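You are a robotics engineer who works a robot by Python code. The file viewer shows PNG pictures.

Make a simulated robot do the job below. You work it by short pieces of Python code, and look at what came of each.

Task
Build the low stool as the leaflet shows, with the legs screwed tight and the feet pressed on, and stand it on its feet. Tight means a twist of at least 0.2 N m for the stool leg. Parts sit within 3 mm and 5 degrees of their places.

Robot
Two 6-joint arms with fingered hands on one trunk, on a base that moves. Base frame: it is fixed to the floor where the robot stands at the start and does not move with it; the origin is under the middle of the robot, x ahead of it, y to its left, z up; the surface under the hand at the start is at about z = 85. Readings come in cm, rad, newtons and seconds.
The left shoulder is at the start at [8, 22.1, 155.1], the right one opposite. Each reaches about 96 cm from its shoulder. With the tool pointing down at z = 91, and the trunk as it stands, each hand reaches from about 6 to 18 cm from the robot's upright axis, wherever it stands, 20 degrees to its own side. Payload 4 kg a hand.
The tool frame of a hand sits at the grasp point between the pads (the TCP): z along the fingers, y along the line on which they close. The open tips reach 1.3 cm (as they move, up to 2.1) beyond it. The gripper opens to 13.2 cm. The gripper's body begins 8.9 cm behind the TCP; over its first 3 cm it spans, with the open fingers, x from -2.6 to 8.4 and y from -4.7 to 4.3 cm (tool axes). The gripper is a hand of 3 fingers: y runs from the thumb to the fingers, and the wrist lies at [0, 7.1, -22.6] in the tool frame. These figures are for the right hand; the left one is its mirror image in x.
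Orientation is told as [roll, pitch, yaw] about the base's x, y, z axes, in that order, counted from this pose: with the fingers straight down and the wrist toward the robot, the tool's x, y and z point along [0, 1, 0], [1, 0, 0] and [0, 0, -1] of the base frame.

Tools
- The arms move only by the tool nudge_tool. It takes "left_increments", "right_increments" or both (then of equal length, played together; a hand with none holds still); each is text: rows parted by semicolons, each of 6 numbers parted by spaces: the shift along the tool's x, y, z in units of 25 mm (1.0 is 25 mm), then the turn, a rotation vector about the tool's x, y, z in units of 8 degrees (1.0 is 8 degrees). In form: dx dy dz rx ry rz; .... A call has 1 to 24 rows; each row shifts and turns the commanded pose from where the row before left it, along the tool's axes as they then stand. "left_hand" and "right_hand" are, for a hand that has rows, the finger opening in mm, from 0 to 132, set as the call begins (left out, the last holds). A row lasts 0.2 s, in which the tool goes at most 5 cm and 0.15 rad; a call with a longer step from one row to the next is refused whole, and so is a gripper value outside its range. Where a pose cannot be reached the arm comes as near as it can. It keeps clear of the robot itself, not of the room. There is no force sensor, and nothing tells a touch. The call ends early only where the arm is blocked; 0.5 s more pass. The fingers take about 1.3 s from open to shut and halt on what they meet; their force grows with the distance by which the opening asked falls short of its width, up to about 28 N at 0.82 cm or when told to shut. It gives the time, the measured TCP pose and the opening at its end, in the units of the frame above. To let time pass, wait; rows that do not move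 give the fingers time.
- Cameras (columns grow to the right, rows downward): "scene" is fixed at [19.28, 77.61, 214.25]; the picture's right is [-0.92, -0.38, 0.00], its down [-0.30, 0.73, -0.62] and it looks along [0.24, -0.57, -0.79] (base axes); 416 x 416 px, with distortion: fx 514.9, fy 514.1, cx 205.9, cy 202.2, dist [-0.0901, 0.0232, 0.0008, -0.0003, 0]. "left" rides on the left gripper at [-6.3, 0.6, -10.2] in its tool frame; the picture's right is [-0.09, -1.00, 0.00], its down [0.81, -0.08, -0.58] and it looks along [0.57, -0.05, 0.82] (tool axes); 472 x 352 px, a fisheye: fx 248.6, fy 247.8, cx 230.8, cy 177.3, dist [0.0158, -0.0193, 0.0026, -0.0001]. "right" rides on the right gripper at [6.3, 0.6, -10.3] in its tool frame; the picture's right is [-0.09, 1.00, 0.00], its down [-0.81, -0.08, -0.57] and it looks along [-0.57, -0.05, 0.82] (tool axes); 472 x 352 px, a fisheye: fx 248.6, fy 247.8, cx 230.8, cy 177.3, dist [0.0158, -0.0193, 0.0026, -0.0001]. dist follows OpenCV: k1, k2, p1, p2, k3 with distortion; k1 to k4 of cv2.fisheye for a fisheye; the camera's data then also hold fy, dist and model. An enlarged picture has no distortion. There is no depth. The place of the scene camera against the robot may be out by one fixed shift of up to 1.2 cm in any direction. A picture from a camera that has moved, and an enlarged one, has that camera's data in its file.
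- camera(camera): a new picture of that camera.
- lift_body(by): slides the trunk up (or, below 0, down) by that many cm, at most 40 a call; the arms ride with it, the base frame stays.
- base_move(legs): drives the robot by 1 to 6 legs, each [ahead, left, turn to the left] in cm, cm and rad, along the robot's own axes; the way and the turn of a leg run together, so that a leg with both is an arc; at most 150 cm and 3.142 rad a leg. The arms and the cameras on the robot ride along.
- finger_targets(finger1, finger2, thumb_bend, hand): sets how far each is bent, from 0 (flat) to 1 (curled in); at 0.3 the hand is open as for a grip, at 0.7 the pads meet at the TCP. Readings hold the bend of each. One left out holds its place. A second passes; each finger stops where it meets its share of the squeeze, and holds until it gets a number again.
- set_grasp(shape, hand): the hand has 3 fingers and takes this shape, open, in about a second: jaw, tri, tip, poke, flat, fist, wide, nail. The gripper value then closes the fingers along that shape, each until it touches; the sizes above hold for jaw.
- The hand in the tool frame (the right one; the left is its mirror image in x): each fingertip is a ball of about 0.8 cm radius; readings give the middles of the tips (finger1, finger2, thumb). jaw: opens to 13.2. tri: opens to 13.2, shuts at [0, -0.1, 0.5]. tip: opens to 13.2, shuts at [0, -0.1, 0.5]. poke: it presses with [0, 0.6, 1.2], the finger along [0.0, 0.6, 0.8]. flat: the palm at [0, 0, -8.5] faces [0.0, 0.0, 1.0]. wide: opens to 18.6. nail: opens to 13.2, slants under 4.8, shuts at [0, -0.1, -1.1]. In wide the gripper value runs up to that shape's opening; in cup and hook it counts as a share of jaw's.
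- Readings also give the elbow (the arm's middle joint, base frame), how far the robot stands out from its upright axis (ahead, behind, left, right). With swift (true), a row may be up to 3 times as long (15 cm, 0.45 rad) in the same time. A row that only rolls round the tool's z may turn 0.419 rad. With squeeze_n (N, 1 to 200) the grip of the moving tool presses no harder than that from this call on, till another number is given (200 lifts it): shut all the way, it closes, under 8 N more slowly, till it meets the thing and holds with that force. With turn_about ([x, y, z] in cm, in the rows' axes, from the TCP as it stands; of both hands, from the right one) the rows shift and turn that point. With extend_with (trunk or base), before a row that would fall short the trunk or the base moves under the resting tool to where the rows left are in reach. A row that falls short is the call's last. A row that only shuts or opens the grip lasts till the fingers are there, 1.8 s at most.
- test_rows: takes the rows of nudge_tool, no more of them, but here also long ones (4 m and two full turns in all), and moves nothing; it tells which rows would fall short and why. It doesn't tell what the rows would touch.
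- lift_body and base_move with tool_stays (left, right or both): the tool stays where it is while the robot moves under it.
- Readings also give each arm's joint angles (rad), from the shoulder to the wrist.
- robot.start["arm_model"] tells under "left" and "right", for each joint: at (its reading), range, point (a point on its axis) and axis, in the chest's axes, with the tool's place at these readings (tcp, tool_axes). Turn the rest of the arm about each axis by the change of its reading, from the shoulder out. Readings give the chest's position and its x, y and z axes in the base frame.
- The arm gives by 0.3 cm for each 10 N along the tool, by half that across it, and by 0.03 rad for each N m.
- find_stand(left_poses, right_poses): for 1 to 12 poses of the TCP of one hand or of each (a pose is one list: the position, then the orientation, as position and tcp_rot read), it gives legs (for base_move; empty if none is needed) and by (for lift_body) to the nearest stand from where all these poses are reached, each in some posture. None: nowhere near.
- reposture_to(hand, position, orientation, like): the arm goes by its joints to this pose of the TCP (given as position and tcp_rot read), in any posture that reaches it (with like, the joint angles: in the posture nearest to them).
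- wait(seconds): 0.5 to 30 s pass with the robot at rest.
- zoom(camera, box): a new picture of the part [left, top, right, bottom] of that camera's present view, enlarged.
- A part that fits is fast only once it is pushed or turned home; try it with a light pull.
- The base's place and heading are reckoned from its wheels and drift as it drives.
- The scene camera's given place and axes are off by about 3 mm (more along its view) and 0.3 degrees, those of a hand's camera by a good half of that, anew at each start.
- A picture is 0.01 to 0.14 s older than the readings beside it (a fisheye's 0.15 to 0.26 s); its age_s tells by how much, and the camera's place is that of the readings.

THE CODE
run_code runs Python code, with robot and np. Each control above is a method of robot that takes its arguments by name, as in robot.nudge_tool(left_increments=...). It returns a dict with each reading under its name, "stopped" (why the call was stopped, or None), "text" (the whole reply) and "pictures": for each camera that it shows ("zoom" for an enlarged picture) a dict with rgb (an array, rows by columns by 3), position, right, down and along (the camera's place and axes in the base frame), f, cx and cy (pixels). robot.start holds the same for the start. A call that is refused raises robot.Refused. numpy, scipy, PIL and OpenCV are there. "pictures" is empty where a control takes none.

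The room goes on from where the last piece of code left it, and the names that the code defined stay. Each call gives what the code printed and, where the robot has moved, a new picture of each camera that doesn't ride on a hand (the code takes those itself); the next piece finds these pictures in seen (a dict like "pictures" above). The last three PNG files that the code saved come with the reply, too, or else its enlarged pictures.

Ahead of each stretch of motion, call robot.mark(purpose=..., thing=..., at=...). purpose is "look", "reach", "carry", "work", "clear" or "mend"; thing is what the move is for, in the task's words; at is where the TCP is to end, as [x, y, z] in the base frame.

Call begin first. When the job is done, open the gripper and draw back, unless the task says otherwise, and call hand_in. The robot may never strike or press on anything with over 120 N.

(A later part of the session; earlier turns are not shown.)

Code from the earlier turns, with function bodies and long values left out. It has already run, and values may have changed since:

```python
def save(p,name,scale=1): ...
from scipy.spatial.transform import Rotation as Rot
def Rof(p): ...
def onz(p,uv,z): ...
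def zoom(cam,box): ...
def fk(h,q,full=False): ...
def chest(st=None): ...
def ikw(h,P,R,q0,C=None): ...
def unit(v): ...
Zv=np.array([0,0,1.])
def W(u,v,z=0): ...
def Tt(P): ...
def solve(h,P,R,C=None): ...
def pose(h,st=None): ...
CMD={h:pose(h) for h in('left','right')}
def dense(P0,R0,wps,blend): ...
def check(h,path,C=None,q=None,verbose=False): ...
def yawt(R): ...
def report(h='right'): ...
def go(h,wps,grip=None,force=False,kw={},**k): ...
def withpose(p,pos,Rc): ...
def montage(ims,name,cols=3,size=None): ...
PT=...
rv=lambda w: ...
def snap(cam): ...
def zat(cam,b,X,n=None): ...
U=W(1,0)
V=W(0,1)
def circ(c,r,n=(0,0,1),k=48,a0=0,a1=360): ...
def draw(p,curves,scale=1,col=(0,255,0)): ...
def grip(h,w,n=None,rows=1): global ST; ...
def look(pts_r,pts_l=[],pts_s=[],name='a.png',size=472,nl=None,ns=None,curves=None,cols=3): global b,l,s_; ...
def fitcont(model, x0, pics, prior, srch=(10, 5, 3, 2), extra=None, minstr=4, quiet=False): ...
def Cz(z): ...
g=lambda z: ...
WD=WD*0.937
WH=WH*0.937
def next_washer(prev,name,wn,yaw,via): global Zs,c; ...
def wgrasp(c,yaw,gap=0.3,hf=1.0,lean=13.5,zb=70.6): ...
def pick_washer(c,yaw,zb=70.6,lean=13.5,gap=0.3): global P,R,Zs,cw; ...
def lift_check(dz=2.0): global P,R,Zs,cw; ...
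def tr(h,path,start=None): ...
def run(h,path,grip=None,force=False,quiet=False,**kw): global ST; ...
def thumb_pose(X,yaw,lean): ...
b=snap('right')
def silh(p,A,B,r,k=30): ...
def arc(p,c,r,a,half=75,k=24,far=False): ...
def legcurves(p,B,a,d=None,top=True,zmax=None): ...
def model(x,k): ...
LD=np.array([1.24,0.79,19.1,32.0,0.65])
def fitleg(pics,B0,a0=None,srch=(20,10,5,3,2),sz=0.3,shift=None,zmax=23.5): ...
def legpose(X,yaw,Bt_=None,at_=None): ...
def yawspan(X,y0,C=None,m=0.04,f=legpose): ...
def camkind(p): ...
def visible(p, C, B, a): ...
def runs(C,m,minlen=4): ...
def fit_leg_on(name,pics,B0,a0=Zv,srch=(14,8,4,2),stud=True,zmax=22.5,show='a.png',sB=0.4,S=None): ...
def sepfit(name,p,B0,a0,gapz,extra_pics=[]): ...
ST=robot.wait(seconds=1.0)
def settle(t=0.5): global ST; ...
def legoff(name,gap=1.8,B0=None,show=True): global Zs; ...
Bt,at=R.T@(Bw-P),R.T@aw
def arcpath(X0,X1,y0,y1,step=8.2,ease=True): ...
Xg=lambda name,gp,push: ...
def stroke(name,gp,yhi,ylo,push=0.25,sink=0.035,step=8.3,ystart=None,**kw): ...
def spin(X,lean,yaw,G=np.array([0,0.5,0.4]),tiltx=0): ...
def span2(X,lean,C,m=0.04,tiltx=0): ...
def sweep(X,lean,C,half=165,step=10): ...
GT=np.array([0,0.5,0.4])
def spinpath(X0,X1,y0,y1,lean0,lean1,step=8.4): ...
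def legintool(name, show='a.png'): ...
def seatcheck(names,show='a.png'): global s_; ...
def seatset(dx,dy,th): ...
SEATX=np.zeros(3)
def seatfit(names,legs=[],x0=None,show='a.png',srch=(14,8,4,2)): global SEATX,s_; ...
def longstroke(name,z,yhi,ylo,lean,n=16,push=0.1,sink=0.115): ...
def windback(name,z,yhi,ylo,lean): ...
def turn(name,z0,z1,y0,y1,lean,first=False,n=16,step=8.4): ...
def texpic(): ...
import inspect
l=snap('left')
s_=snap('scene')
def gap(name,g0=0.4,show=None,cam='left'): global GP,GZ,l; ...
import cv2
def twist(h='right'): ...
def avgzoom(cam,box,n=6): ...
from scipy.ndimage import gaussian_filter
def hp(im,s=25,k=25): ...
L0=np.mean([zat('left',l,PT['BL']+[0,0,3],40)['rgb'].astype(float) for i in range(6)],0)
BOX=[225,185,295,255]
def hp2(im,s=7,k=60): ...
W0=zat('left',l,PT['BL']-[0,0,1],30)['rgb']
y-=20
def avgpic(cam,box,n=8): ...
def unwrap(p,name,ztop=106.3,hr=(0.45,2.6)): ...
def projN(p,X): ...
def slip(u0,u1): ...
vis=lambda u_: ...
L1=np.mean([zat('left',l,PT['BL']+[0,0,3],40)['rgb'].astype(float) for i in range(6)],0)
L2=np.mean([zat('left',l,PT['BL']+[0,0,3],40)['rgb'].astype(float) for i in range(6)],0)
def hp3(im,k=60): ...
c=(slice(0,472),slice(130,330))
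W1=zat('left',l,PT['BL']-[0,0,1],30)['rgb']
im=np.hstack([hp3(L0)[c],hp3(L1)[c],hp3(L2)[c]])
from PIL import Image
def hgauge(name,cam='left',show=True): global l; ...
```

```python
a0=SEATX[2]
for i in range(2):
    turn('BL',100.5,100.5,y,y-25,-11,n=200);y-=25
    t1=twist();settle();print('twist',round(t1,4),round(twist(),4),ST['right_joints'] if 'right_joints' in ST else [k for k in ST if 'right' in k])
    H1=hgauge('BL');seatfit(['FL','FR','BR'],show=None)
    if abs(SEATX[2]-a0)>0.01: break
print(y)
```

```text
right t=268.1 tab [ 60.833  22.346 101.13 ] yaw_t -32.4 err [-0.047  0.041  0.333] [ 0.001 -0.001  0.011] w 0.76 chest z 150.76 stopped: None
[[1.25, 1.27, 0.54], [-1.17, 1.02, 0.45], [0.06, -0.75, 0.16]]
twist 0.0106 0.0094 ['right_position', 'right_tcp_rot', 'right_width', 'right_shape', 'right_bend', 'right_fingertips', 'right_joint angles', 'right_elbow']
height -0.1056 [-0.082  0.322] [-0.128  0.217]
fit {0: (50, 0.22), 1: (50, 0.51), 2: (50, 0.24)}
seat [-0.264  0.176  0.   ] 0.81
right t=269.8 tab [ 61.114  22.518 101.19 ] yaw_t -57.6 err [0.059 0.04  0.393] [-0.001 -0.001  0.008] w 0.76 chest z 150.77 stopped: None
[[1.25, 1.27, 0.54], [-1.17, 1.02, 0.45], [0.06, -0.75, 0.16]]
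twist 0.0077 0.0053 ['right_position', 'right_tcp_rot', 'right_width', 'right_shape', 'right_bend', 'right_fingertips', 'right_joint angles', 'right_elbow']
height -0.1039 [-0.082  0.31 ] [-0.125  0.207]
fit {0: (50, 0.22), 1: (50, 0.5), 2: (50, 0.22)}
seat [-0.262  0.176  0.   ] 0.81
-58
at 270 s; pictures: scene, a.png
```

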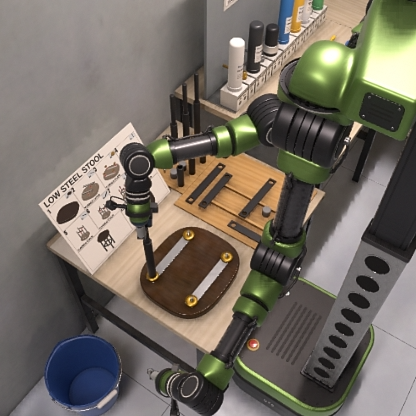

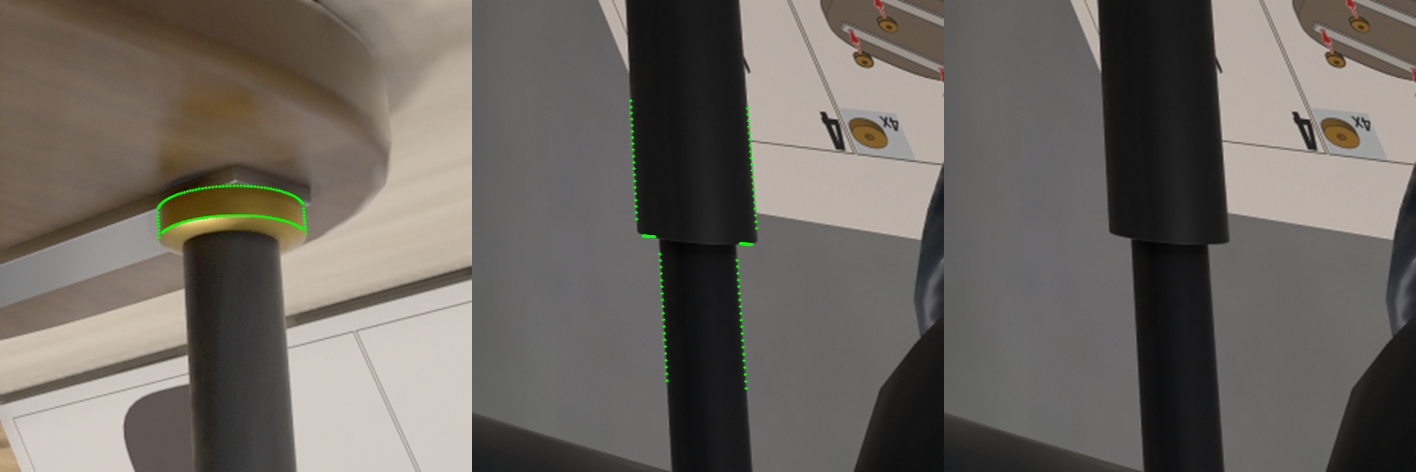

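```python
def hgauge(name,cam='left',show=True,fixed=None):
    global l
    S=PT[name];l=fixed or snap(cam);w0=np.r_[S[:2],S[2]-1.52];sh0=w0+Zv*LD[2]
    pw=zat(cam,l,S-[0,0,1.5],30);ps=zat(cam,l,sh0,30)
    dv=unit((S-pw['position'])*[1,1,0]);lat=np.cross(Zv,dv)
    def mw(x,k):
        cw=w0+lat*x[0]+Zv*x[1]
        return [arc(pw,cw-Zv*WD[3],WD[2],Zv,70,60),arc(pw,cw-Zv*WH,WD[2],Zv,80,60)]+silh(pw,cw-Zv*WH*0.95,cw-Zv*0.25,WD[2],8)
    xw=fitcont(mw,[0,0.2],[pw],np.array([.3,.3]),srch=(14,8,4,2,2),minstr=3,quiet=True)
    def ms(x,k):
        c=sh0+lat*x[0]+Zv*x[1];t=np.linspace(0.88,1.12,20)[:,None]
        return [c+lat*t,c-lat*t]+silh(ps,c-Zv*2.5,c-Zv*0.3,LD[0],20)+silh(ps,c+Zv*0.3,c+Zv*2.5,LD[1],20)
    xs=fitcont(ms,[xw[0],xw[1]],[ps],np.array([.3,.3]),srch=(14,8,4,2,2),minstr=3,quiet=True)
    if show: montage([draw(dict(pw,rgb=g(pw)),mw(xw,0)),draw(ps,ms(xs,0)),ps['rgb']],'a.png',size=472)
    print('height %.4f'%(xs[1]-xw[1]),xw,xs);return xs[1]-xw[1],pw,ps
l0=snap('left');H0=hgauge('BL',fixed=l0);print(ST['right_joint angles'])
turn('BL',100.5,100.5,y,y-42,-11,n=200);y-=42
print(twist(),ST['right_joint angles']);settle();print(twist(),ST['right_joint angles'])
H1=hgauge('BL',fixed=l0);seatfit(['FL','FR','BR'],show=None)
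```

```text
height -0.1038 [-0.085  0.31 ] [-0.126  0.207]
[-0.929, 0.796, 0.0, 0.815, 0.476, -1.433, 1.906]
right t=271.9 tab [ 61.586  22.557 101.22 ] yaw_t -99.6 err [0.131 0.002 0.423] [-0.003  0.001  0.008] w 0.75 chest z 150.85 stopped: None
[[1.18, 1.11, 0.39], [-1.18, 1.08, 0.4], [0.06, -0.75, 0.16]]
0.007768756353406075 [-0.944, 0.747, 0.0, 0.904, 0.236, -1.199, 2.641]
0.008961042949037294 [-0.944, 0.749, 0.0, 0.904, 0.236, -1.199, 2.639]
height -0.1062 [-0.108  0.318] [-0.155  0.212]
fit {0: (50, 0.24), 1: (50, 0.51), 2: (50, 0.24)}
seat [-0.261  0.176  0.   ] 0.81
at 272 s; pictures: scene, a.png
```

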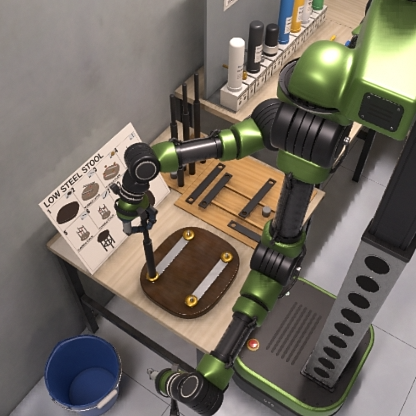

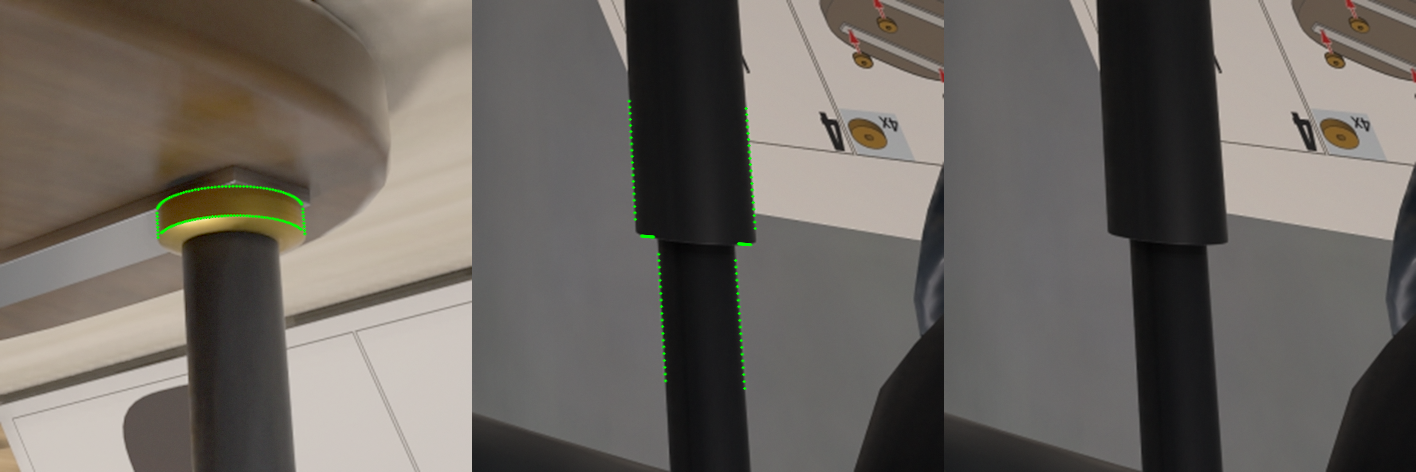

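```python
P0,R0=CMD['right'];e0=pose('right')[0]-P0
robot.mark(purpose='work',thing='stool leg 1',at=list(P0-[0,0,1.6]))
pa=avgpic('right',BOX,2)
run('right',[(P0-[0,0,0.4*k],R0) for k in range(1,5)],squeeze_n=200)
print('defl',pose('right')[0]-CMD['right'][0]-e0,ST['right_fingertips'])
settle();print('defl',pose('right')[0]-CMD['right'][0]-e0,ST['right_fingertips']);report()
pb=avgpic('right',BOX,2);H1=hgauge('BL',fixed=l0,show=False);seatfit(['FL','FR','BR'],show=None)
montage([g(pa),g(pb),snap('right')['rgb']],'a.png',size=472)
```

```text
right t=273.5 tab [ 61.578  22.689 101.1  ] yaw_t -99.3 err [0.123 0.133 1.903] [-0.004 -0.004  0.013] w 0.94 chest z 150.89 stopped: None
defl [0.02 0.13 1.48] [[1.14, 1.16, 0.42], [-1.18, 1.08, 0.4], [-0.02, -0.57, 0.07]]
defl [0.02 0.15 1.46] [[1.14, 1.16, 0.42], [-1.18, 1.08, 0.4], [-0.02, -0.57, 0.07]]
right t=274.0 tab [ 61.574  22.708 101.08 ] yaw_t -99.3 err [0.119 0.153 1.883] [-0.004 -0.007  0.013] w 0.97 chest z 150.86 stopped: None
height -0.1086 [0.044 0.252] [0.037 0.143]
fit {0: (50, 0.25), 1: (50, 0.51), 2: (50, 0.24)}
seat [-0.261  0.178  0.   ] 0.81
at 274 s; pictures: scene, a.png
```

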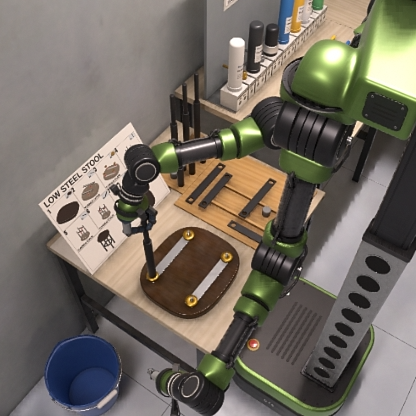

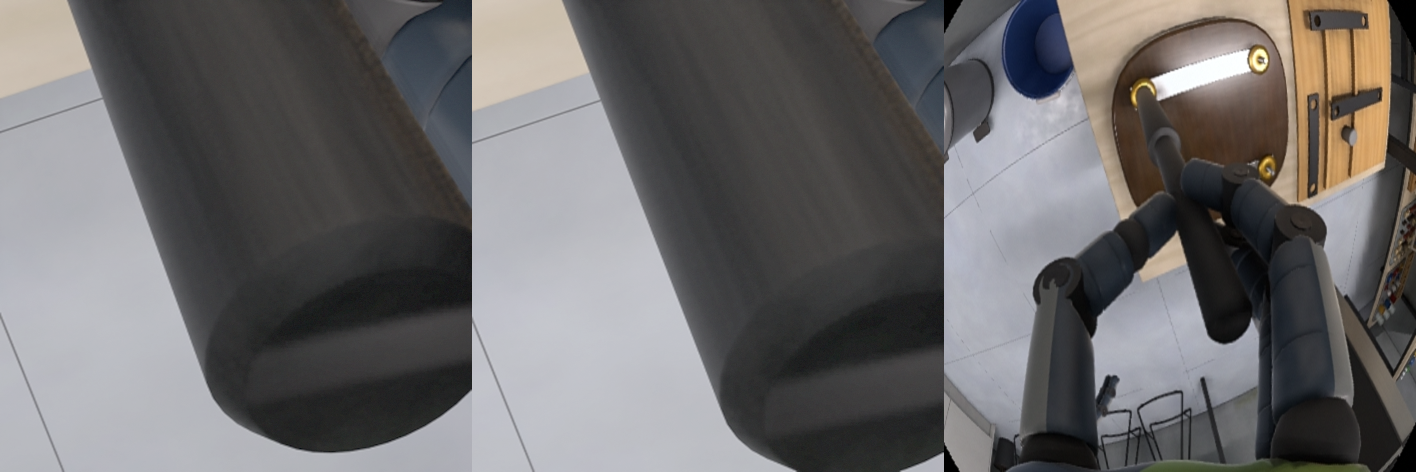

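```python
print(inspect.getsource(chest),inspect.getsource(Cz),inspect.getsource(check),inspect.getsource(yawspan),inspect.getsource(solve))
print(robot.start['arm_model']['right'])
def Cs(du,dv,z):
    C=Cz(z);return (C[0]+W(du,dv,0),C[1])
for du in (-10,-15,-20,-25,-30):
    for nm in ('BR','FL','FR'):
        X=np.r_[PT[nm][:2],100.9];sh=Tt(Cs(du,0,150)[0]+Cs(du,0,150)[1]@[7.5,-22,0])
        best=[]
        for z in (140,146,152,158):
            for lean in (-15,-11,-6,0):
                try: r=sweep(X,lean,Cs(du,0,z),step=15)
                except Exception as e: continue
                best.append((r[0],z,lean,r[1],r[2]))
        best.sort(reverse=True);print(du,nm,round(np.linalg.norm(Tt(X)[:2]-sh[:2]),1),best[:3])
```

```text
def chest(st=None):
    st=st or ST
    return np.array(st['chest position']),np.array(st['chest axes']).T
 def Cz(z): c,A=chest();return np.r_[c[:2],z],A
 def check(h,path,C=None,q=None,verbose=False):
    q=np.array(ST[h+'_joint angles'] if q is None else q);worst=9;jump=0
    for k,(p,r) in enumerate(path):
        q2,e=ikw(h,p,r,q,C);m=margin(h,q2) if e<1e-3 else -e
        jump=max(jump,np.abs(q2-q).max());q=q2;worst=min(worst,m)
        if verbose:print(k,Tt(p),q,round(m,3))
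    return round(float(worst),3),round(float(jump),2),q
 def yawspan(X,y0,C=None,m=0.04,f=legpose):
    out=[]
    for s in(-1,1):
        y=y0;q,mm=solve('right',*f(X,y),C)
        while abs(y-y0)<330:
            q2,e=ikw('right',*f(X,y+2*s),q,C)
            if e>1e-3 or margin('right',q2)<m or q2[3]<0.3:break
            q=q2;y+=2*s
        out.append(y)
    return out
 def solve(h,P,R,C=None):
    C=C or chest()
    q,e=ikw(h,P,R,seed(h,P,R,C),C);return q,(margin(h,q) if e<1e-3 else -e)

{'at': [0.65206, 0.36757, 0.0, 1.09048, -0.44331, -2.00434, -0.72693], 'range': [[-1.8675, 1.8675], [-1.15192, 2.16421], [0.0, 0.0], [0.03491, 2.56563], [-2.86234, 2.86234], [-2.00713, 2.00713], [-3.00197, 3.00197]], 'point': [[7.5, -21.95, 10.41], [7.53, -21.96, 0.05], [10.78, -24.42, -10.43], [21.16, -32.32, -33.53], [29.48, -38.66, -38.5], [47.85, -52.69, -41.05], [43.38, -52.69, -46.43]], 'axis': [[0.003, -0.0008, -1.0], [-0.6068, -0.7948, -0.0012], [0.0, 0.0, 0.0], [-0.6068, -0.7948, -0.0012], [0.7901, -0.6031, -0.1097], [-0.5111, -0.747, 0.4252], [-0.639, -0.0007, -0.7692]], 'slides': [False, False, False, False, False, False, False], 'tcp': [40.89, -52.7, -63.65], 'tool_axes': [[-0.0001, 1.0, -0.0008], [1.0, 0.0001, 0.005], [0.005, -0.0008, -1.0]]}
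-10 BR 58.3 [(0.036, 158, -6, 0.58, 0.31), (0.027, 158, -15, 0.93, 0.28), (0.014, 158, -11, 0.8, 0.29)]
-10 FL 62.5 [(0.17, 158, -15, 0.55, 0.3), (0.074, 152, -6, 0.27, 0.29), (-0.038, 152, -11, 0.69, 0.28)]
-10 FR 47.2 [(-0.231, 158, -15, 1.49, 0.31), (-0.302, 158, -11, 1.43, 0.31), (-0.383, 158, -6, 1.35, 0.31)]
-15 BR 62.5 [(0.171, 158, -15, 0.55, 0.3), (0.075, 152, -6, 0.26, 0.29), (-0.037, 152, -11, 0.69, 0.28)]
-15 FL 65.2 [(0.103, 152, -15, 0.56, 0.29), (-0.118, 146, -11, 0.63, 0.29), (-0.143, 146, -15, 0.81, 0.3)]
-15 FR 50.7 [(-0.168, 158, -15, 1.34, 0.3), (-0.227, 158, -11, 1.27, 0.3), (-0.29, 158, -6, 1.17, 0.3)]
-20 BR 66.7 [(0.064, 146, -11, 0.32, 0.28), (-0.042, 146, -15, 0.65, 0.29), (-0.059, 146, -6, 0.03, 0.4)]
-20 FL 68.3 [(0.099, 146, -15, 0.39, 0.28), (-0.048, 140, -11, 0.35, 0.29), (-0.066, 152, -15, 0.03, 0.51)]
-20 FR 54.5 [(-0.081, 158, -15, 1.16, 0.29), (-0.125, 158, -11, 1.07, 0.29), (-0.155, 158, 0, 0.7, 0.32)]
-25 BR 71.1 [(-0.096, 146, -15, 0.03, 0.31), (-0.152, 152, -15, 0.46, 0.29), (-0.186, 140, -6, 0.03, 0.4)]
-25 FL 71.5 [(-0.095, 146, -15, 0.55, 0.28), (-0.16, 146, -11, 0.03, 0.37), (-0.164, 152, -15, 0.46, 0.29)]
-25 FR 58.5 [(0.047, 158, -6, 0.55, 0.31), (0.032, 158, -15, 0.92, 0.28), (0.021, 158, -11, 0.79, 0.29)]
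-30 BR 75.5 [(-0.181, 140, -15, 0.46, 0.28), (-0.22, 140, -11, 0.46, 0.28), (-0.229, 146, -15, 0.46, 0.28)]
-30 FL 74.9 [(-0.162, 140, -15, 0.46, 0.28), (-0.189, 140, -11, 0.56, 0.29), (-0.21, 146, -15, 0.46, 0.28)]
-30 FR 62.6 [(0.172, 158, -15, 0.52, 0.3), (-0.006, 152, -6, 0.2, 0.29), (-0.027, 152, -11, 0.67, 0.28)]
at 274 s; pictures: none, as the robot has not moved
```

```python
def farshots(boxes,cam='right'):
    b_=snap(cam);return [withpose(zoom(cam,bx),b_['position'],Rof(b_)) for bx in boxes],b_
def rotbetween(A,B):
    d0=[];d1=[]
    for pa,pb in zip(A,B):
        ga=cv2.cvtColor(pa['rgb'],cv2.COLOR_RGB2GRAY);gb=cv2.cvtColor(pb['rgb'],cv2.COLOR_RGB2GRAY)
        gb=np.clip(gb*(ga.mean()/gb.mean()),0,255).astype(np.uint8)
        f=cv2.goodFeaturesToTrack(ga,60,0.05,10)
        if f is None: continue
        f2,st,er=cv2.calcOpticalFlowPyrLK(ga,gb,f,None,winSize=(31,31),maxLevel=3)
        f=f[st[:,0]==1,0];f2=f2[st[:,0]==1,0];d=f2-f;ok=np.linalg.norm(d-np.median(d,0),axis=1)<1.5
        r=lambda q:unit(pa['along']+pa['right']*(q[0]-pa['cx'])/pa['f']+pa['down']*(q[1]-pa['cy'])/pa['f'])
        a=np.array([r(q) for q in f[ok]]);b_=np.array([r(q) for q in f2[ok]])
        print('n',ok.sum(),'elev %.0f'%np.degrees(np.arcsin(a[:,2].mean())),'daz %.4f'%np.median(np.arctan2(a[:,1],a[:,0])-np.arctan2(b_[:,1],b_[:,0])),'del %.4f'%np.median(np.arcsin(a[:,2])-np.arcsin(b_[:,2])))
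        d0+=list(a);d1+=list(b_)
    R,_=Rot.align_vectors(np.array(d0),np.array(d1));return R.as_rotvec()
robot.mark(purpose='work',thing='stool leg 1',at=list(P0))
Xs=np.r_[PT['BL'][:2],100.5]
run('right',[spin(Xs-[0,0,0.8],-11,y),spin(Xs,-11,y-2),spin(Xs,-11,y-7),spin(Xs,-11,y-11)],squeeze_n=200);y-=11
settle();report()
FB=[[130,265,210,335],[20,20,100,100],[390,130,465,230]]
FA,bA=farshots(FB)
montage([bA['rgb']]+[p['rgb'] for p in FA],'a.png',size=472,cols=2)
```

```text
right t=275.3 tab [ 61.8    22.705 101.03 ] yaw_t -110.0 err [0.239 0.177 0.233] [-0.004 -0.003  0.018] w 0.83 chest z 150.82 stopped: None
right t=275.8 tab [ 61.8    22.705 101.03 ] yaw_t -110.2 err [0.239 0.177 0.233] [-0.001 -0.003  0.015] w 0.83 chest z 150.82 stopped: None
at 276 s; pictures: scene, a.png
```

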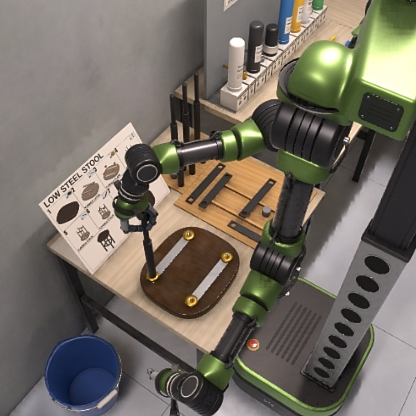

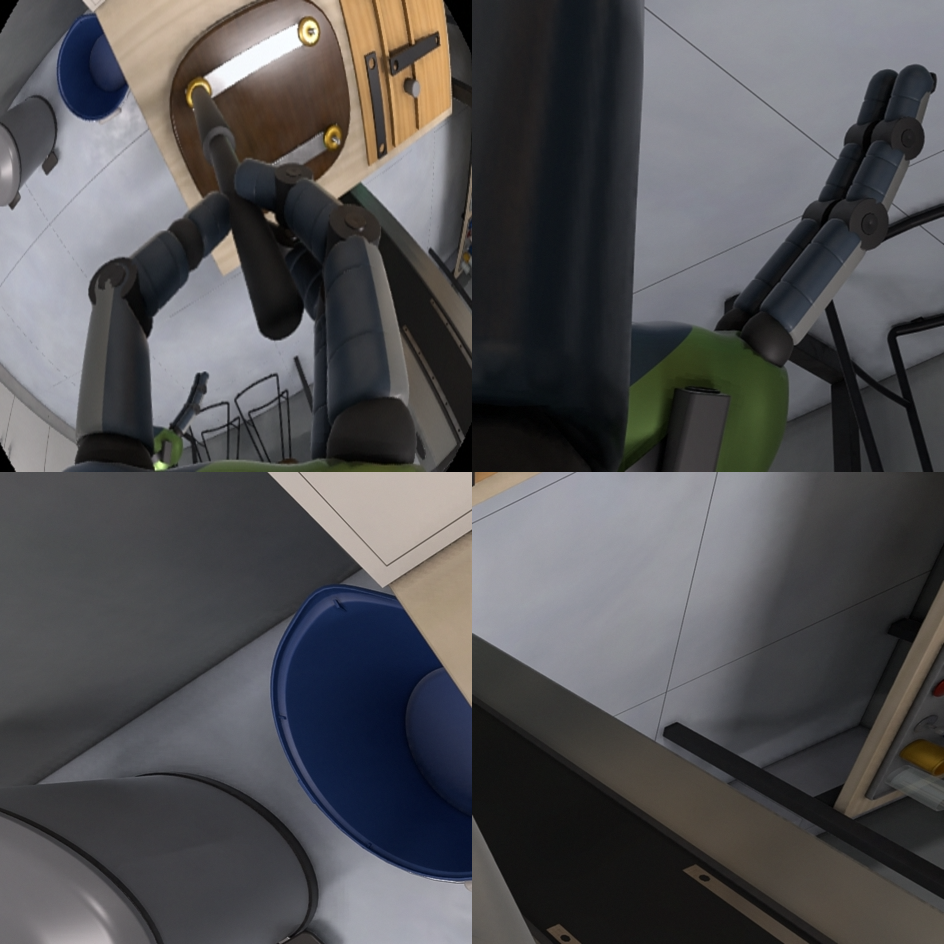

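```python
FB=[[215,272,285,335],[5,40,85,130],[425,140,468,230]]
FA,bA=farshots(FB)
robot.mark(purpose='clear',thing='stool leg 1',at=list(CMD['right'][0]))
grip('right',40);report()
FBk,bB=farshots(FB)
rv_=rotbetween(FA,FBk);print('spring-back',rv_,'-> N m',rv_[2]/0.03)
H1=hgauge('BL',fixed=l0,show=False)
montage([p['rgb'] for p in FA+FBk],'a.png',size=400,cols=3)
```

```text
right t=277.2 tab [ 61.716  22.524 101.44 ] yaw_t -110.7 err [ 0.155 -0.004  0.643] [-0.001 -0.002  0.006] w 4.0 chest z 150.81 stopped: None
[[1.12, 2.87, 0.45], [-1.14, 2.78, 0.57], [0.0, -2.95, 0.39]] [0.57, 0.58, 0.58]
right t=277.2 tab [ 61.716  22.524 101.44 ] yaw_t -110.7 err [ 0.155 -0.004  0.643] [-0.001 -0.002  0.006] w 4.0 chest z 150.81 stopped: None
n 37 elev -25 daz -0.0101 del 0.0013
n 6 elev -57 daz -0.0090 del 0.0020
n 30 elev -18 daz -0.0102 del 0.0005
spring-back [ 0.001  0.001 -0.01 ] -> N m -0.3249673624610529
height -0.1105 [-0.05   0.291] [-0.079  0.18 ]
at 277 s; pictures: scene, a.png
```

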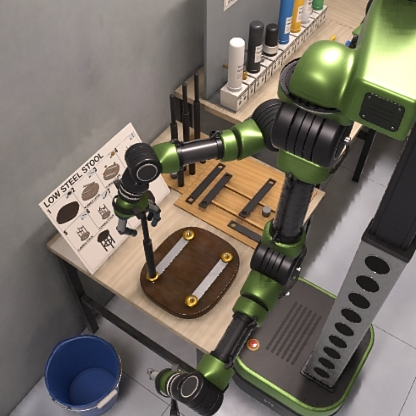

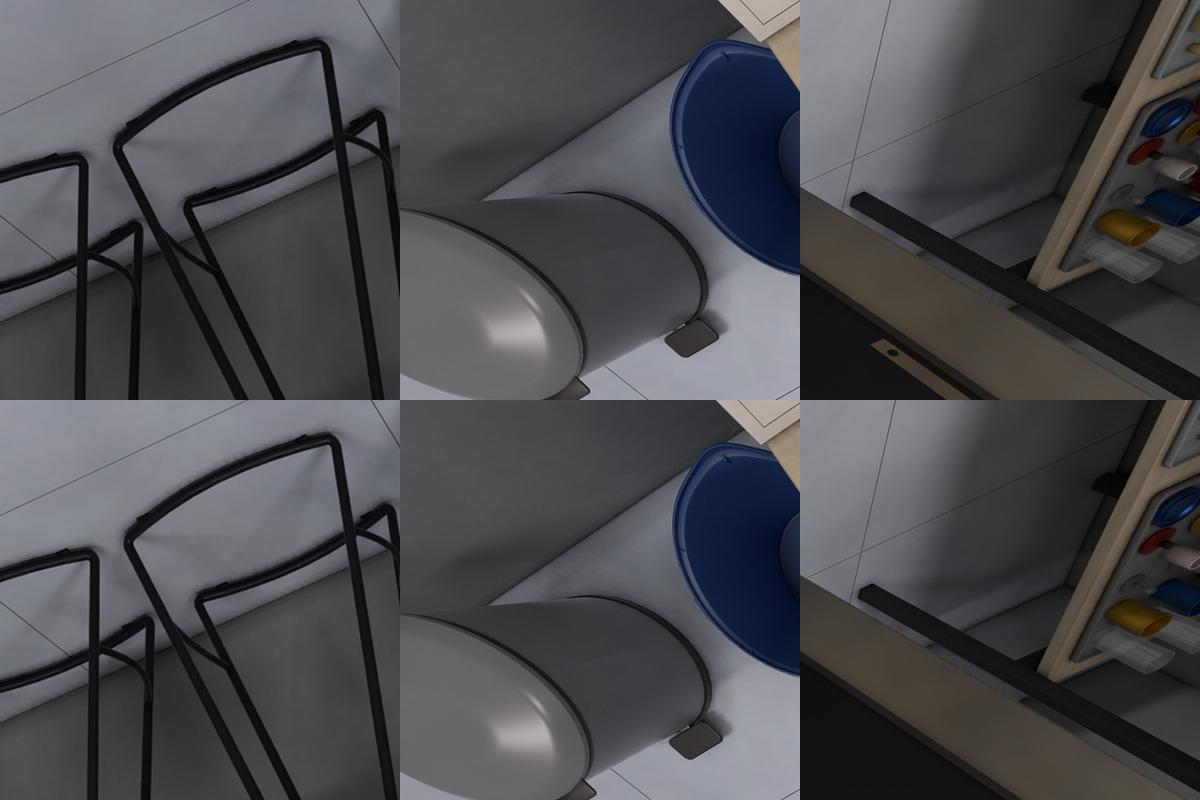

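```python
def rebase(h='right',rot=0.6):
    P,R=pose(h);e=Rot.from_matrix(R@CMD[h][1].T).as_rotvec();CMD[h]=(P,rv(e*rot)@CMD[h][1])
rebase()
def curve(pts,n,blend=3.0,ease=(0.35,0.3)):
    # n points along a blended polyline, eased at both ends
    pts=[np.array(p,float) for p in pts];D=dense(pts[0],np.eye(3),[(p,np.eye(3)) for p in pts[1:]],blend);D=np.array([d[0] for d in D])
    s=np.r_[0,np.cumsum(np.linalg.norm(np.diff(D,axis=0),axis=1))]
    t=(np.arange(n)+0.5)/n;vv=np.minimum(1,np.minimum(ease[0]+t*3,ease[1]+(1-t)*3));f=np.cumsum(vv)/vv.sum()
    return np.array([[np.interp(f_*s[-1],s,D[:,k]) for k in range(3)] for f_ in f])
def sstep(t): t=np.clip(t,0,1);return t*t*(3-2*t)
def ramp(n,a=0.15):
    t=(np.arange(n)+0.5)/n;vv=np.minimum(1,np.minimum(0.4+t/a*0.6,0.4+(1-t)/a*0.6));return np.cumsum(vv)/vv.sum()
P0,R0=CMD['right'];X0=P0+R0@GT;G2=np.array([0,0.33,0.4])
n=24;Xh=PT['l2']+[0,0,2.1]
Xc=curve([X0,np.r_[X0[:2],111],np.r_[Xh[:2],110],Xh],n,blend=3);f=ramp(n)
path=[spin(Xc[k],-11*(1-sstep((f[k]-0.7)/0.3)),-110.8+290.8*f[k],GT+(G2-GT)*f[k]) for k in range(n)]
print(check('right',path,verbose=True),tr('right',path))
```

```text
0 [ 61.655  22.539 102.752] [-0.94   0.755  0.     0.931  0.197 -1.216  2.734] 0.268
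1 [ 61.57   22.549 104.462] [-0.936  0.762  0.     0.968  0.264 -1.293  2.587] 0.415
2 [ 61.465  22.543 106.569] [-0.93   0.776  0.     1.003  0.339 -1.397  2.414] 0.588
3 [ 61.371  22.46  109.072] [-0.924  0.8    0.     1.033  0.414 -1.53   2.221] 0.477
4 [ 62.095  20.826 111.126] [-0.895  0.802  0.     1.089  0.481 -1.691  2.02 ] 0.317
5 [ 63.486  17.943 111.208] [-0.847  0.78   0.     1.133  0.529 -1.838  1.793] 0.169
6 [ 64.904  15.035 111.148] [-0.799  0.762  0.     1.165  0.547 -1.984  1.561] 0.023
7 [ 66.348  12.114 111.088] [-0.751  0.749  0.     1.19   0.53  -2.007  1.314] -0.152
8 [ 67.819   9.188 111.028] [-0.701  0.742  0.     1.219  0.473 -2.007  1.041] -0.334
9 [ 69.317   6.263 110.968] [-0.651  0.735  0.     1.261  0.366 -2.007  0.73 ] -0.509
10 [ 70.842   3.345 110.908] [-0.608  0.726  0.     1.313  0.199 -2.007  0.365] -0.656
11 [ 72.389   0.44  110.848] [-0.575  0.716  0.     1.347 -0.024 -2.007 -0.05 ] -0.715
12 [ 73.956  -2.447 110.788] [-0.541  0.71   0.     1.336 -0.242 -2.007 -0.463] -0.647
13 [ 75.538  -5.313 110.728] [-0.495  0.701  0.     1.311 -0.4   -2.007 -0.823] -0.5
14 [ 77.128  -8.156 110.668] [-0.443  0.691  0.     1.299 -0.498 -2.007 -1.133] -0.329
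15 [ 78.722 -10.973 110.608] [-0.389  0.681  0.     1.298 -0.545 -2.007 -1.406] -0.153
16 [ 80.313 -13.765 110.55 ] [-0.34   0.677  0.     1.299 -0.555 -1.991 -1.656] 0.016
17 [ 81.892 -16.528 110.501] [-0.297  0.674  0.     1.299 -0.551 -1.85  -1.892] 0.157
18 [ 83.434 -19.234 110.457] [-0.256  0.663  0.     1.313 -0.524 -1.707 -2.121] 0.3
19 [ 84.767 -21.576 110.422] [-0.217  0.642  0.     1.345 -0.465 -1.569 -2.346] 0.438
20 [ 85.787 -23.369 109.632] [-0.178  0.608  0.     1.373 -0.367 -1.433 -2.566] 0.436
21 [ 86.059 -23.798 107.818] [-0.157  0.566  0.     1.384 -0.264 -1.321 -2.743] 0.259
22 [ 86.059 -23.747 106.273] [-0.142  0.538  0.     1.383 -0.165 -1.247 -2.893] 0.109
23 [ 86.056 -23.709 105.121] [-0.129  0.524  0.     1.371 -0.083 -1.203 -3.002] -0.012
(-0.715, 0.42, array([-0.129,  0.524,  0.   ,  1.371, -0.083, -1.203, -3.002])) (False, 'right hand would fall short: row 8, 9, 10, 11, 12, 13, 14, 15, 16, 17, 18, 19, 20, 21, 22, 23, 24 (row 8: joint 5 at its end (1 is at the shoulder); short by 2.7 cm and 0.192 rad; another posture of the arm reaches the last pose; with extend_with the robot looks for a place from which the rows are in reach)')
at 277 s; pictures: scene
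```

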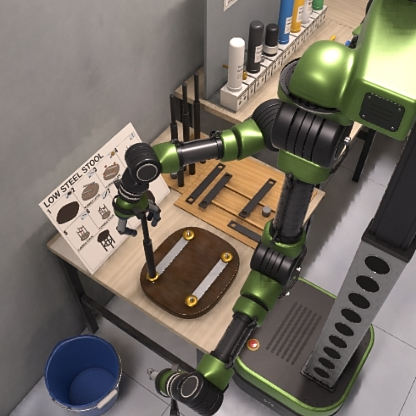

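```python
from scipy.interpolate import PchipInterpolator
def fkw(h,q,C=None):
    c,A=C or chest();P,R=fk(h,q);return c+A@P,A@R
def retime(D,v=4.0,w=0.135,vend=1.0,vstart=1.2,acc=1.2):
    dp=np.array([np.linalg.norm(D[i+1][0]-D[i][0]) for i in range(len(D)-1)])
    dr=np.array([np.linalg.norm(Rot.from_matrix(D[i+1][1]@D[i][1].T).as_rotvec()) for i in range(len(D)-1)])
    ds=np.maximum(np.maximum(dp,dr*v/w),1e-9);s=np.cumsum(ds)-ds/2;tot=ds.sum()
    vel=np.minimum(v,np.minimum(np.sqrt(vstart**2+2*acc*s),np.sqrt(vend**2+2*acc*(tot-s))))
    t=np.r_[0,np.cumsum(ds/vel)];n=max(1,int(np.ceil(t[-1])));out=[]
    for k in range(1,n+1):
        x=np.interp(t[-1]*k/n,t,np.arange(len(D)));i=min(int(x),len(D)-2);f=x-i
        out.append((D[i][0]*(1-f)+D[i+1][0]*f,Rot.from_rotvec(Rot.from_matrix(D[i+1][1]@D[i][1].T).as_rotvec()*f).as_matrix()@D[i][1]))
    out[-1]=D[-1];return out
def jplan(h,keys,C=None,start=None,q0=None,**k):
    C=C or chest();st=start or CMD[h];qs=[ikw(h,*st,np.array(ST[h+'_joint angles'] if q0 is None else q0),C)[0]]
    for P,R in keys:
        q,m=solve(h,P,R,C)
        if m<0: print('key unreachable',Tt(P),m)
        qs.append(q)
    qs=np.array(qs);pos=[st[0]]+[k_[0] for k_ in keys]
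    d=[max(np.linalg.norm(np.array(pos[i+1])-pos[i])/2.5,np.abs(qs[i+1]-qs[i]).max()/0.2,0.3) for i in range(len(keys))];s=np.r_[0,np.cumsum(d)]
    sp=PchipInterpolator(s,qs,axis=0);D=[fkw(h,sp(x),C) for x in np.linspace(0,s[-1],300)]
    D[0]=st;D[-1]=(np.array(keys[-1][0],float),keys[-1][1]);return retime(D,**k)
def show(path,h='right'):
    for P,R in path: print(Tt(P).round(1),'yaw %.0f'%yawt(R),'z-axis',Tt(R[:,2]).round(2))
keys=[spin(np.r_[X0[:2],105.5],-11,-95),spin(np.r_[X0[:2],109.5],-11,-75),spin(Xh+[0,0,3.5],-4,150,G2),spin(Xh,0,170,G2)]
path=jplan('right',keys,w=0.24,v=4.5)
show(path);print(len(path),check('right',path),tr('right',path))
```

```text
[ 61.7  22.6 103.2] yaw -105 z-axis [-0.05 -0.18 -0.98]
[ 61.6  22.6 105.5] yaw -96 z-axis [-0.02 -0.19 -0.98]
[ 60.9  22.4 108.3] yaw -84 z-axis [-0.   -0.2  -0.98]
[ 62.3  22.7 110.1] yaw -72 z-axis [ 0.1  -0.17 -0.98]
[ 65.5  23.1 111.1] yaw -63 z-axis [ 0.26 -0.1  -0.96]
[ 69.1  23.2 112.3] yaw -54 z-axis [ 0.41 -0.01 -0.91]
[ 72.9  22.9 113.7] yaw -46 z-axis [ 0.54  0.07 -0.84]
[ 76.7  22.3 115.3] yaw -38 z-axis [ 0.65  0.16 -0.75]
[ 80.3  21.1 116.8] yaw -30 z-axis [ 0.72  0.24 -0.65]
[ 83.6  19.5 118.1] yaw -21 z-axis [ 0.77  0.32 -0.55]
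[ 86.4  17.5 119.1] yaw -7 z-axis [ 0.78  0.4  -0.48]
[ 88.7  15.1 119.6] yaw 15 z-axis [ 0.76  0.48 -0.43]
[ 90.4  12.2 119.5] yaw 45 z-axis [ 0.73  0.54 -0.42]
[ 91.7   9.  118.9] yaw 71 z-axis [ 0.67  0.59 -0.45]
[ 92.4   5.3 117.8] yaw 87 z-axis [ 0.6   0.61 -0.51]
[ 92.6   1.4 116.3] yaw 98 z-axis [ 0.52  0.61 -0.6 ]
[ 92.3  -2.8 114.7] yaw 106 z-axis [ 0.43  0.58 -0.69]
[ 91.6  -6.9 113.1] yaw 113 z-axis [ 0.34  0.52 -0.78]
[ 90.7 -11.  111.7] yaw 120 z-axis [ 0.24  0.44 -0.86]
[ 89.4 -15.1 110.5] yaw 128 z-axis [ 0.15  0.34 -0.93]
[ 87.9 -19.1 109.4] yaw 137 z-axis [ 0.05  0.22 -0.98]
[ 86.5 -22.8 108.8] yaw 147 z-axis [-0.04  0.08 -1.  ]
[ 85.8 -24.5 107.6] yaw 157 z-axis [-0.06 -0.   -1.  ]
[ 85.9 -24.  106. ] yaw 165 z-axis [-0.03 -0.   -1.  ]
[ 86.1 -23.8 105.1] yaw 170 z-axis [ 0.  0. -1.]
25 (0.184, 0.27, array([-0.149,  0.532,  0.   ,  1.359, -0.214, -1.226, -2.818])) (True, 'every row is in reach')
at 277 s; pictures: scene
```

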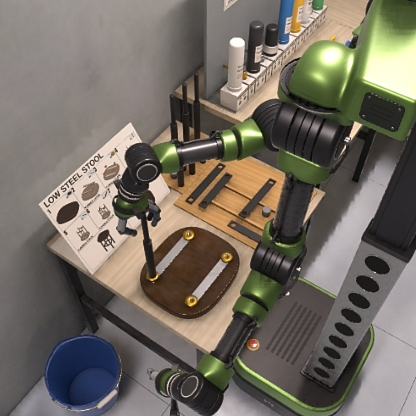

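```python
qa=solve('right',*keys[1])[0];qb=solve('right',*keys[2])[0];qm=(qa+qb)/2;qm[5]=-1.8
Pm,Rm=fkw('right',qm);print(Tt(Pm),Tt(Rm[:,2]))
def jplan(h,keys,C=None,start=None,q0=None,**k):
    C=C or chest();st=start or CMD[h];qs=[ikw(h,*st,np.array(ST[h+'_joint angles'] if q0 is None else q0),C)[0]];ks=[]
    for key in keys:
        if len(key)==7: q=np.array(key);key=fkw(h,q,C)
        else:
            q,m=solve(h,*key,C)
            if m<0: print('key unreachable',Tt(key[0]),m)
        qs.append(q);ks.append(key)
    qs=np.array(qs);pos=[st[0]]+[k_[0] for k_ in ks]
    d=[max(np.linalg.norm(np.array(pos[i+1])-pos[i])/2.5,np.abs(qs[i+1]-qs[i]).max()/0.2,0.3) for i in range(len(ks))];s=np.r_[0,np.cumsum(d)]
    sp=PchipInterpolator(s,qs,axis=0);D=[fkw(h,sp(x),C) for x in np.linspace(0,s[-1],300)]
    D[0]=st;D[-1]=(np.array(ks[-1][0],float),ks[-1][1]);return retime(D,**k)
qm,e=ikw('right',W(80,2,113.5),Rm,qm);print(qm,e)
path=jplan('right',keys[:2]+[qm]+keys[2:],w=0.25,v=4.5)
show(path);print(len(path),check('right',path))
if len(path)<=24 and check('right',path)[0]>0.05:
    robot.mark(purpose='reach',thing='stool leg 2',at=list(PT['l2']-[0,0,6.5]))
    run('right',path,grip=40,swift=True);settle();report()
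    Zs=look([PT['l2']],[],[PT['l2']],ns=40)
```

```text
[ 84.908   7.582 111.494] [ 0.568  0.43  -0.701]
[-0.505  0.538  0.     1.554  0.011 -1.997 -0.149] 9.5736589990344e-08
[ 61.7  22.6 103.2] yaw -105 z-axis [-0.05 -0.18 -0.98]
[ 61.6  22.6 105.6] yaw -96 z-axis [-0.02 -0.19 -0.98]
[ 61.   22.7 108.3] yaw -83 z-axis [ 0.   -0.19 -0.98]
[ 62.2  22.2 110.3] yaw -70 z-axis [ 0.1  -0.18 -0.98]
[ 64.8  20.9 111.4] yaw -59 z-axis [ 0.24 -0.15 -0.96]
[ 67.9  19.1 112.2] yaw -48 z-axis [ 0.37 -0.09 -0.92]
[ 71.   16.7 112.9] yaw -37 z-axis [ 0.49 -0.02 -0.87]
[ 74.   13.7 113.3] yaw -25 z-axis [ 0.57  0.06 -0.82]
[ 76.5  10.3 113.6] yaw -12 z-axis [ 0.63  0.15 -0.76]
[ 78.3   6.9 113.7] yaw 3 z-axis [ 0.65  0.24 -0.72]
[ 79.4   4.  113.6] yaw 21 z-axis [ 0.62  0.34 -0.7 ]
[ 80.    2.  113.5] yaw 39 z-axis [ 0.57  0.43 -0.7 ]
[ 80.6   0.1 113.2] yaw 56 z-axis [ 0.48  0.5  -0.72]
[ 81.4  -2.4 112.5] yaw 72 z-axis [ 0.39  0.54 -0.75]
[ 82.2  -5.4 111.5] yaw 87 z-axis [ 0.29  0.54 -0.79]
[ 82.8  -8.8 110.4] yaw 100 z-axis [ 0.18  0.5  -0.85]
[ 83.4 -12.4 109.5] yaw 112 z-axis [ 0.09  0.43 -0.9 ]
[ 84.  -16.  108.8] yaw 123 z-axis [ 0.01  0.33 -0.94]
[ 84.7 -19.6 108.4] yaw 134 z-axis [-0.04  0.21 -0.98]
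[ 85.6 -22.8 108.5] yaw 146 z-axis [-0.06  0.08 -0.99]
[ 86.3 -24.5 107.9] yaw 157 z-axis [-0.05 -0.   -1.  ]
[ 86.1 -24.1 106.1] yaw 165 z-axis [-0.02 -0.   -1.  ]
[ 86.1 -23.8 105.1] yaw 170 z-axis [ 0.  0. -1.]
23 (0.011, 0.32, array([-0.149,  0.532,  0.   ,  1.359, -0.214, -1.226, -2.818]))
at 277 s; pictures: none, as the robot has not moved
```

```python
qm,e=ikw('right',W(83,2,112.5),Rm,qm);print(qm,e)
path=jplan('right',keys[:2]+[qm]+keys[2:],w=0.25,v=4.5)
print(len(path),check('right',path))
if len(path)<=24 and check('right',path)[0]>0.05:
    robot.mark(purpose='reach',thing='stool leg 2',at=list(PT['l2']-[0,0,6.5]))
    run('right',path,grip=40,swift=True);settle();report()
    Zs=look([PT['l2']],[],[PT['l2']],ns=40)
```

```text
[-0.48   0.596  0.     1.422  0.014 -1.923 -0.174] 1.4051585364586948e-05
23 (0.084, 0.32, array([-0.149,  0.532,  0.   ,  1.359, -0.214, -1.226, -2.818]))
right t=282.4 tab [ 86.105 -23.726 105.21 ] yaw_t 170.0 err [0.053 0.04  0.089] [ 0.003 -0.002  0.   ] w 3.99 chest z 150.83 stopped: None
right t=282.9 tab [ 86.096 -23.687 105.23 ] yaw_t 170.0 err [0.045 0.079 0.109] [ 0.004 -0.002  0.   ] w 3.99 chest z 150.83 stopped: None
at 283 s; pictures: scene, a.png
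```

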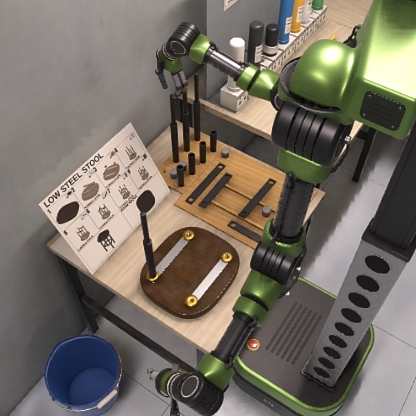

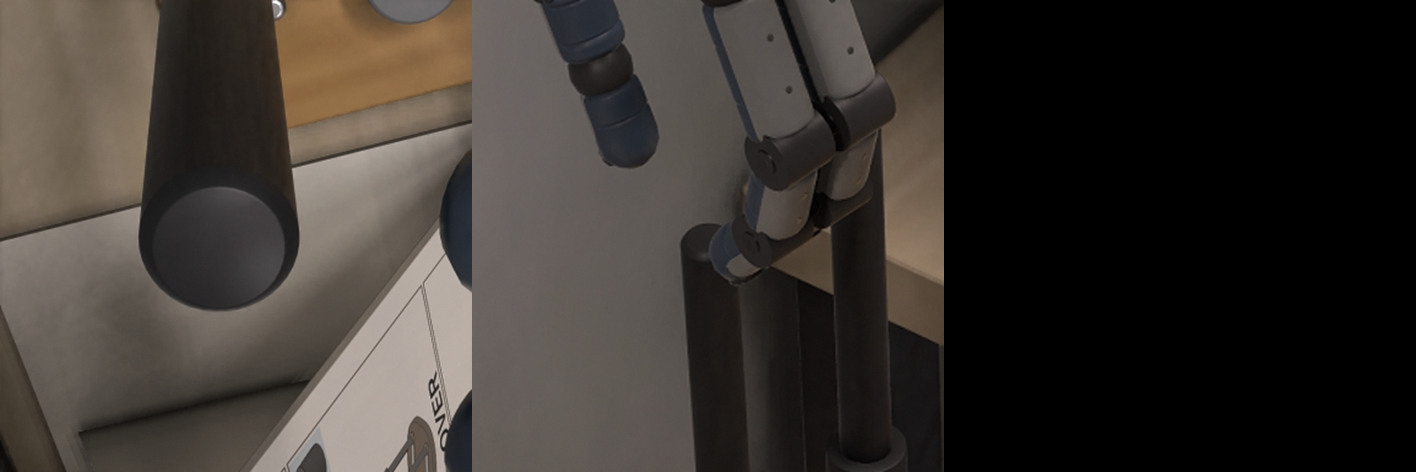

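```python
print(LD)
def fittop(name):
    global b
    T0=PT[name];b=snap('right');pics=[zat('right',b,T0),zat('right',b,T0-[0,0,12]),zat('right',b,T0-[0,0,28])]
    def model(x,k):
        a=unit(Zv+x[3]*U+x[4]*V);T=T0+x[0]*U+x[1]*V+x[2]*Zv;p=pics[k]
        if k==0: return [circ(T,LD[4],a,50)]+silh(p,T-a*3,T-a*0.3,LD[1],30)
        if k==1: return silh(p,T-a*11,T-a*6,LD[1],30)+silh(p,T-a*17,T-a*13.4,LD[0],30)+[arc(p,T-a*(LD[3]-LD[2]),LD[0]-0.03,a,110,36)]
        return silh(p,T-a*31,T-a*22,LD[0],30)
    x=fitcont(model,np.zeros(5),pics,np.array([.4,.4,.03,.005,.005]),srch=(24,12,6,3),minstr=3)
    montage([draw(dict(p,rgb=g(p)),model(x,k)) for k,p in enumerate(pics)],'a.png',size=472);print(x)
    a=unit(Zv+x[3]*U+x[4]*V);return T0+x[0]*U+x[1]*V+x[2]*Zv,a
T2,a2=fittop('l2');print(Tt(T2),Tt(a2))
```

```text
[ 1.24  0.79 19.1  32.    0.65]
fit {0: (109, 0.16), 1: (155, 0.17), 2: (60, 0.18)}
[ 0.155 -0.084  0.205  0.001  0.001]
[ 85.882 -23.793 102.826] [0.001 0.001 1.   ]
at 283 s; pictures: a.png
```

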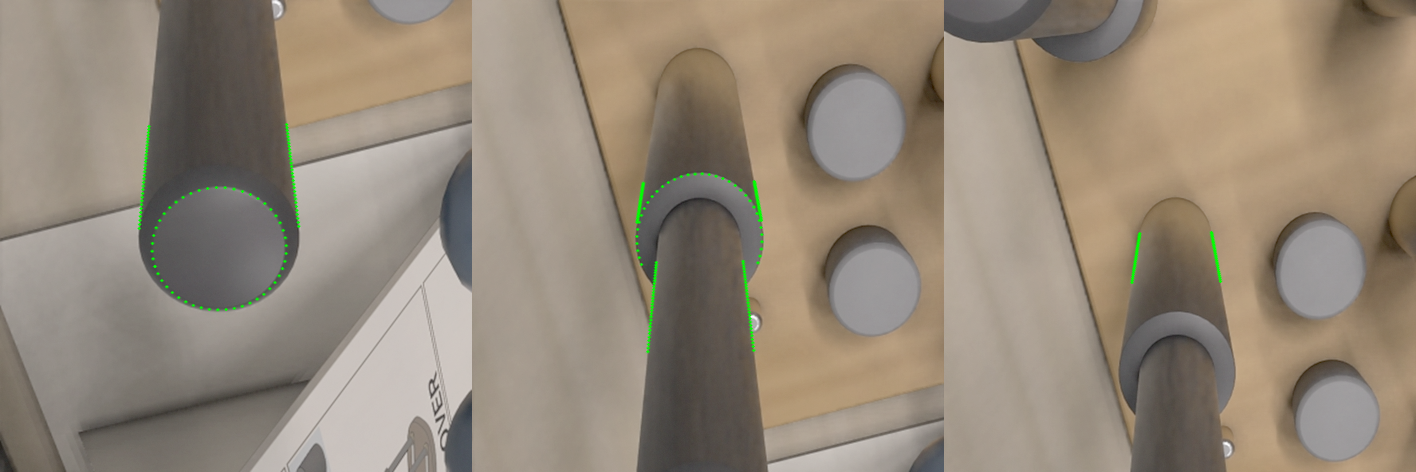

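```python
p=zat('right',b,PT['l2']-[0,0,28]);Rw=pose('right')[0]-CMD['right'][0]
FEET0=[onz(p,uv,73.4)-Rw for uv in [(376,264),(393,410)]];print([Tt(f_) for f_ in FEET0])
def pickleg(name,T,yaw,out):
    e=pose('right')[0]-CMD['right'][0];Tc=T-e*[1,1,0]
    Pg,Rg=spin(np.r_[Tc[:2],95.75],0,yaw,G2)
    go('right',[(np.r_[Pg[:2],Pg[2]+6.5],Rg),(Pg,Rg)],v=3,blend=1)
    grip('right',0,200)
    robot.mark(purpose='carry',thing='stool leg '+name[1],at=list(out))
    return Pg,Rg
Pg,Rg=pickleg('l2',T2,170,PT['BR']+[0,0,25])
go('right',[(Pg+[0,0,12.5],Rg)],vstart=0.6,v=3,vend=1.5)
settle();Zs=look([PT['l2']-[0,0,19]],[PT['l2']-[0,0,12]],[PT['l2']-[0,0,12]],nl=80,ns=80)
```

```text
[array([ 81.316, -22.189,  73.291]), array([ 81.645, -17.421,  73.291])]
right t=284.1 tab [ 86.301 -23.787  96.39 ] yaw_t 170.0 err [0.14  0.143 0.24 ] [ 0.004 -0.002  0.   ] w 3.99 chest z 150.83 stopped: None
right t=286.5 tab [ 86.186 -23.77   96.17 ] yaw_t 170.0 err [0.024 0.159 0.02 ] [0.003 0.    0.   ] w 0.79 chest z 150.83 stopped: None
[[1.16, 1.49, 0.48], [-1.15, 0.91, 0.37], [0.04, -0.86, 0.29]] [0.67, 0.7, 0.69]
right t=289.2 tab [ 86.189 -23.882 108.73 ] yaw_t 170.0 err [0.027 0.047 0.08 ] [ 0.004 -0.002  0.   ] w 0.63 chest z 150.83 stopped: None
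at 290 s; pictures: scene, a.png
```

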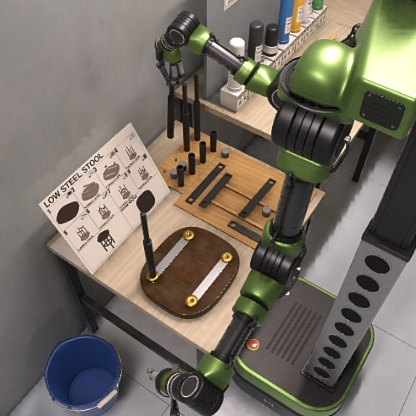

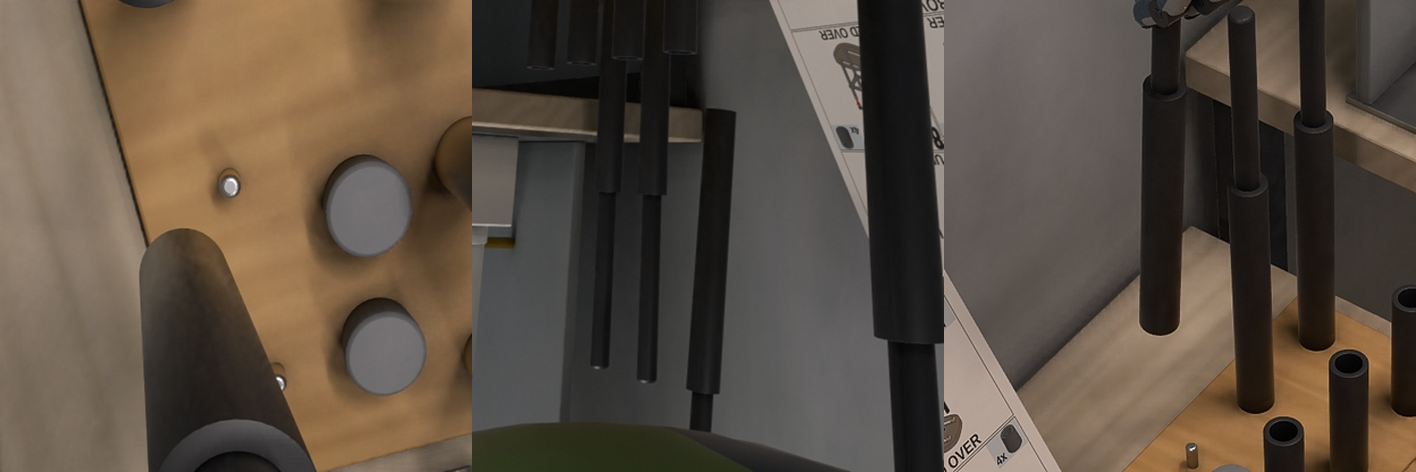

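```python
def inhand(Bt0,at0,use='rs',srch=(30,14,7,3,2)):
    global Zs,b,s_
    P,R=pose('right');B0=P+R@Bt0;a0=R@at0;b=snap('right');s_=snap('scene')
    pics=[zat('right',b,B0+a0*6),zat('right',b,B0+a0*20)]+([zat('scene',s_,B0+a0*4,50),zat('scene',s_,B0+a0*16,50)] if 's' in use else [])
    B,a,ims=fitleg(pics,B0,a0,srch=srch,sz=0.5);montage(ims,'a.png',size=472,cols=len(ims) if len(ims)<4 else 2)
    print('Bt',R.T@(B-P),'at',R.T@a);return R.T@(B-P),R.T@a
print(ST['right_fingertips'],Bt,at)
Bt2,at2=inhand(np.array([0.3,-1.35,25.5]),unit(np.array([-0.01,0.07,-0.997])),srch=(40,20,10,5,3))
```

```text
[[1.16, 1.49, 0.48], [-1.19, 0.42, 0.23], [0.05, -0.66, 0.24]] [ 0.034 -1.346 25.542] [-0.007  0.075 -0.997]
fit {0: (186, 1.46), 1: (191, 0.39), 2: (148, 0.19), 3: (240, 0.26)}
Bt [-0.57  -1.065 25.755] at [ 0.023  0.069 -0.997]
at 290 s; pictures: a.png
```

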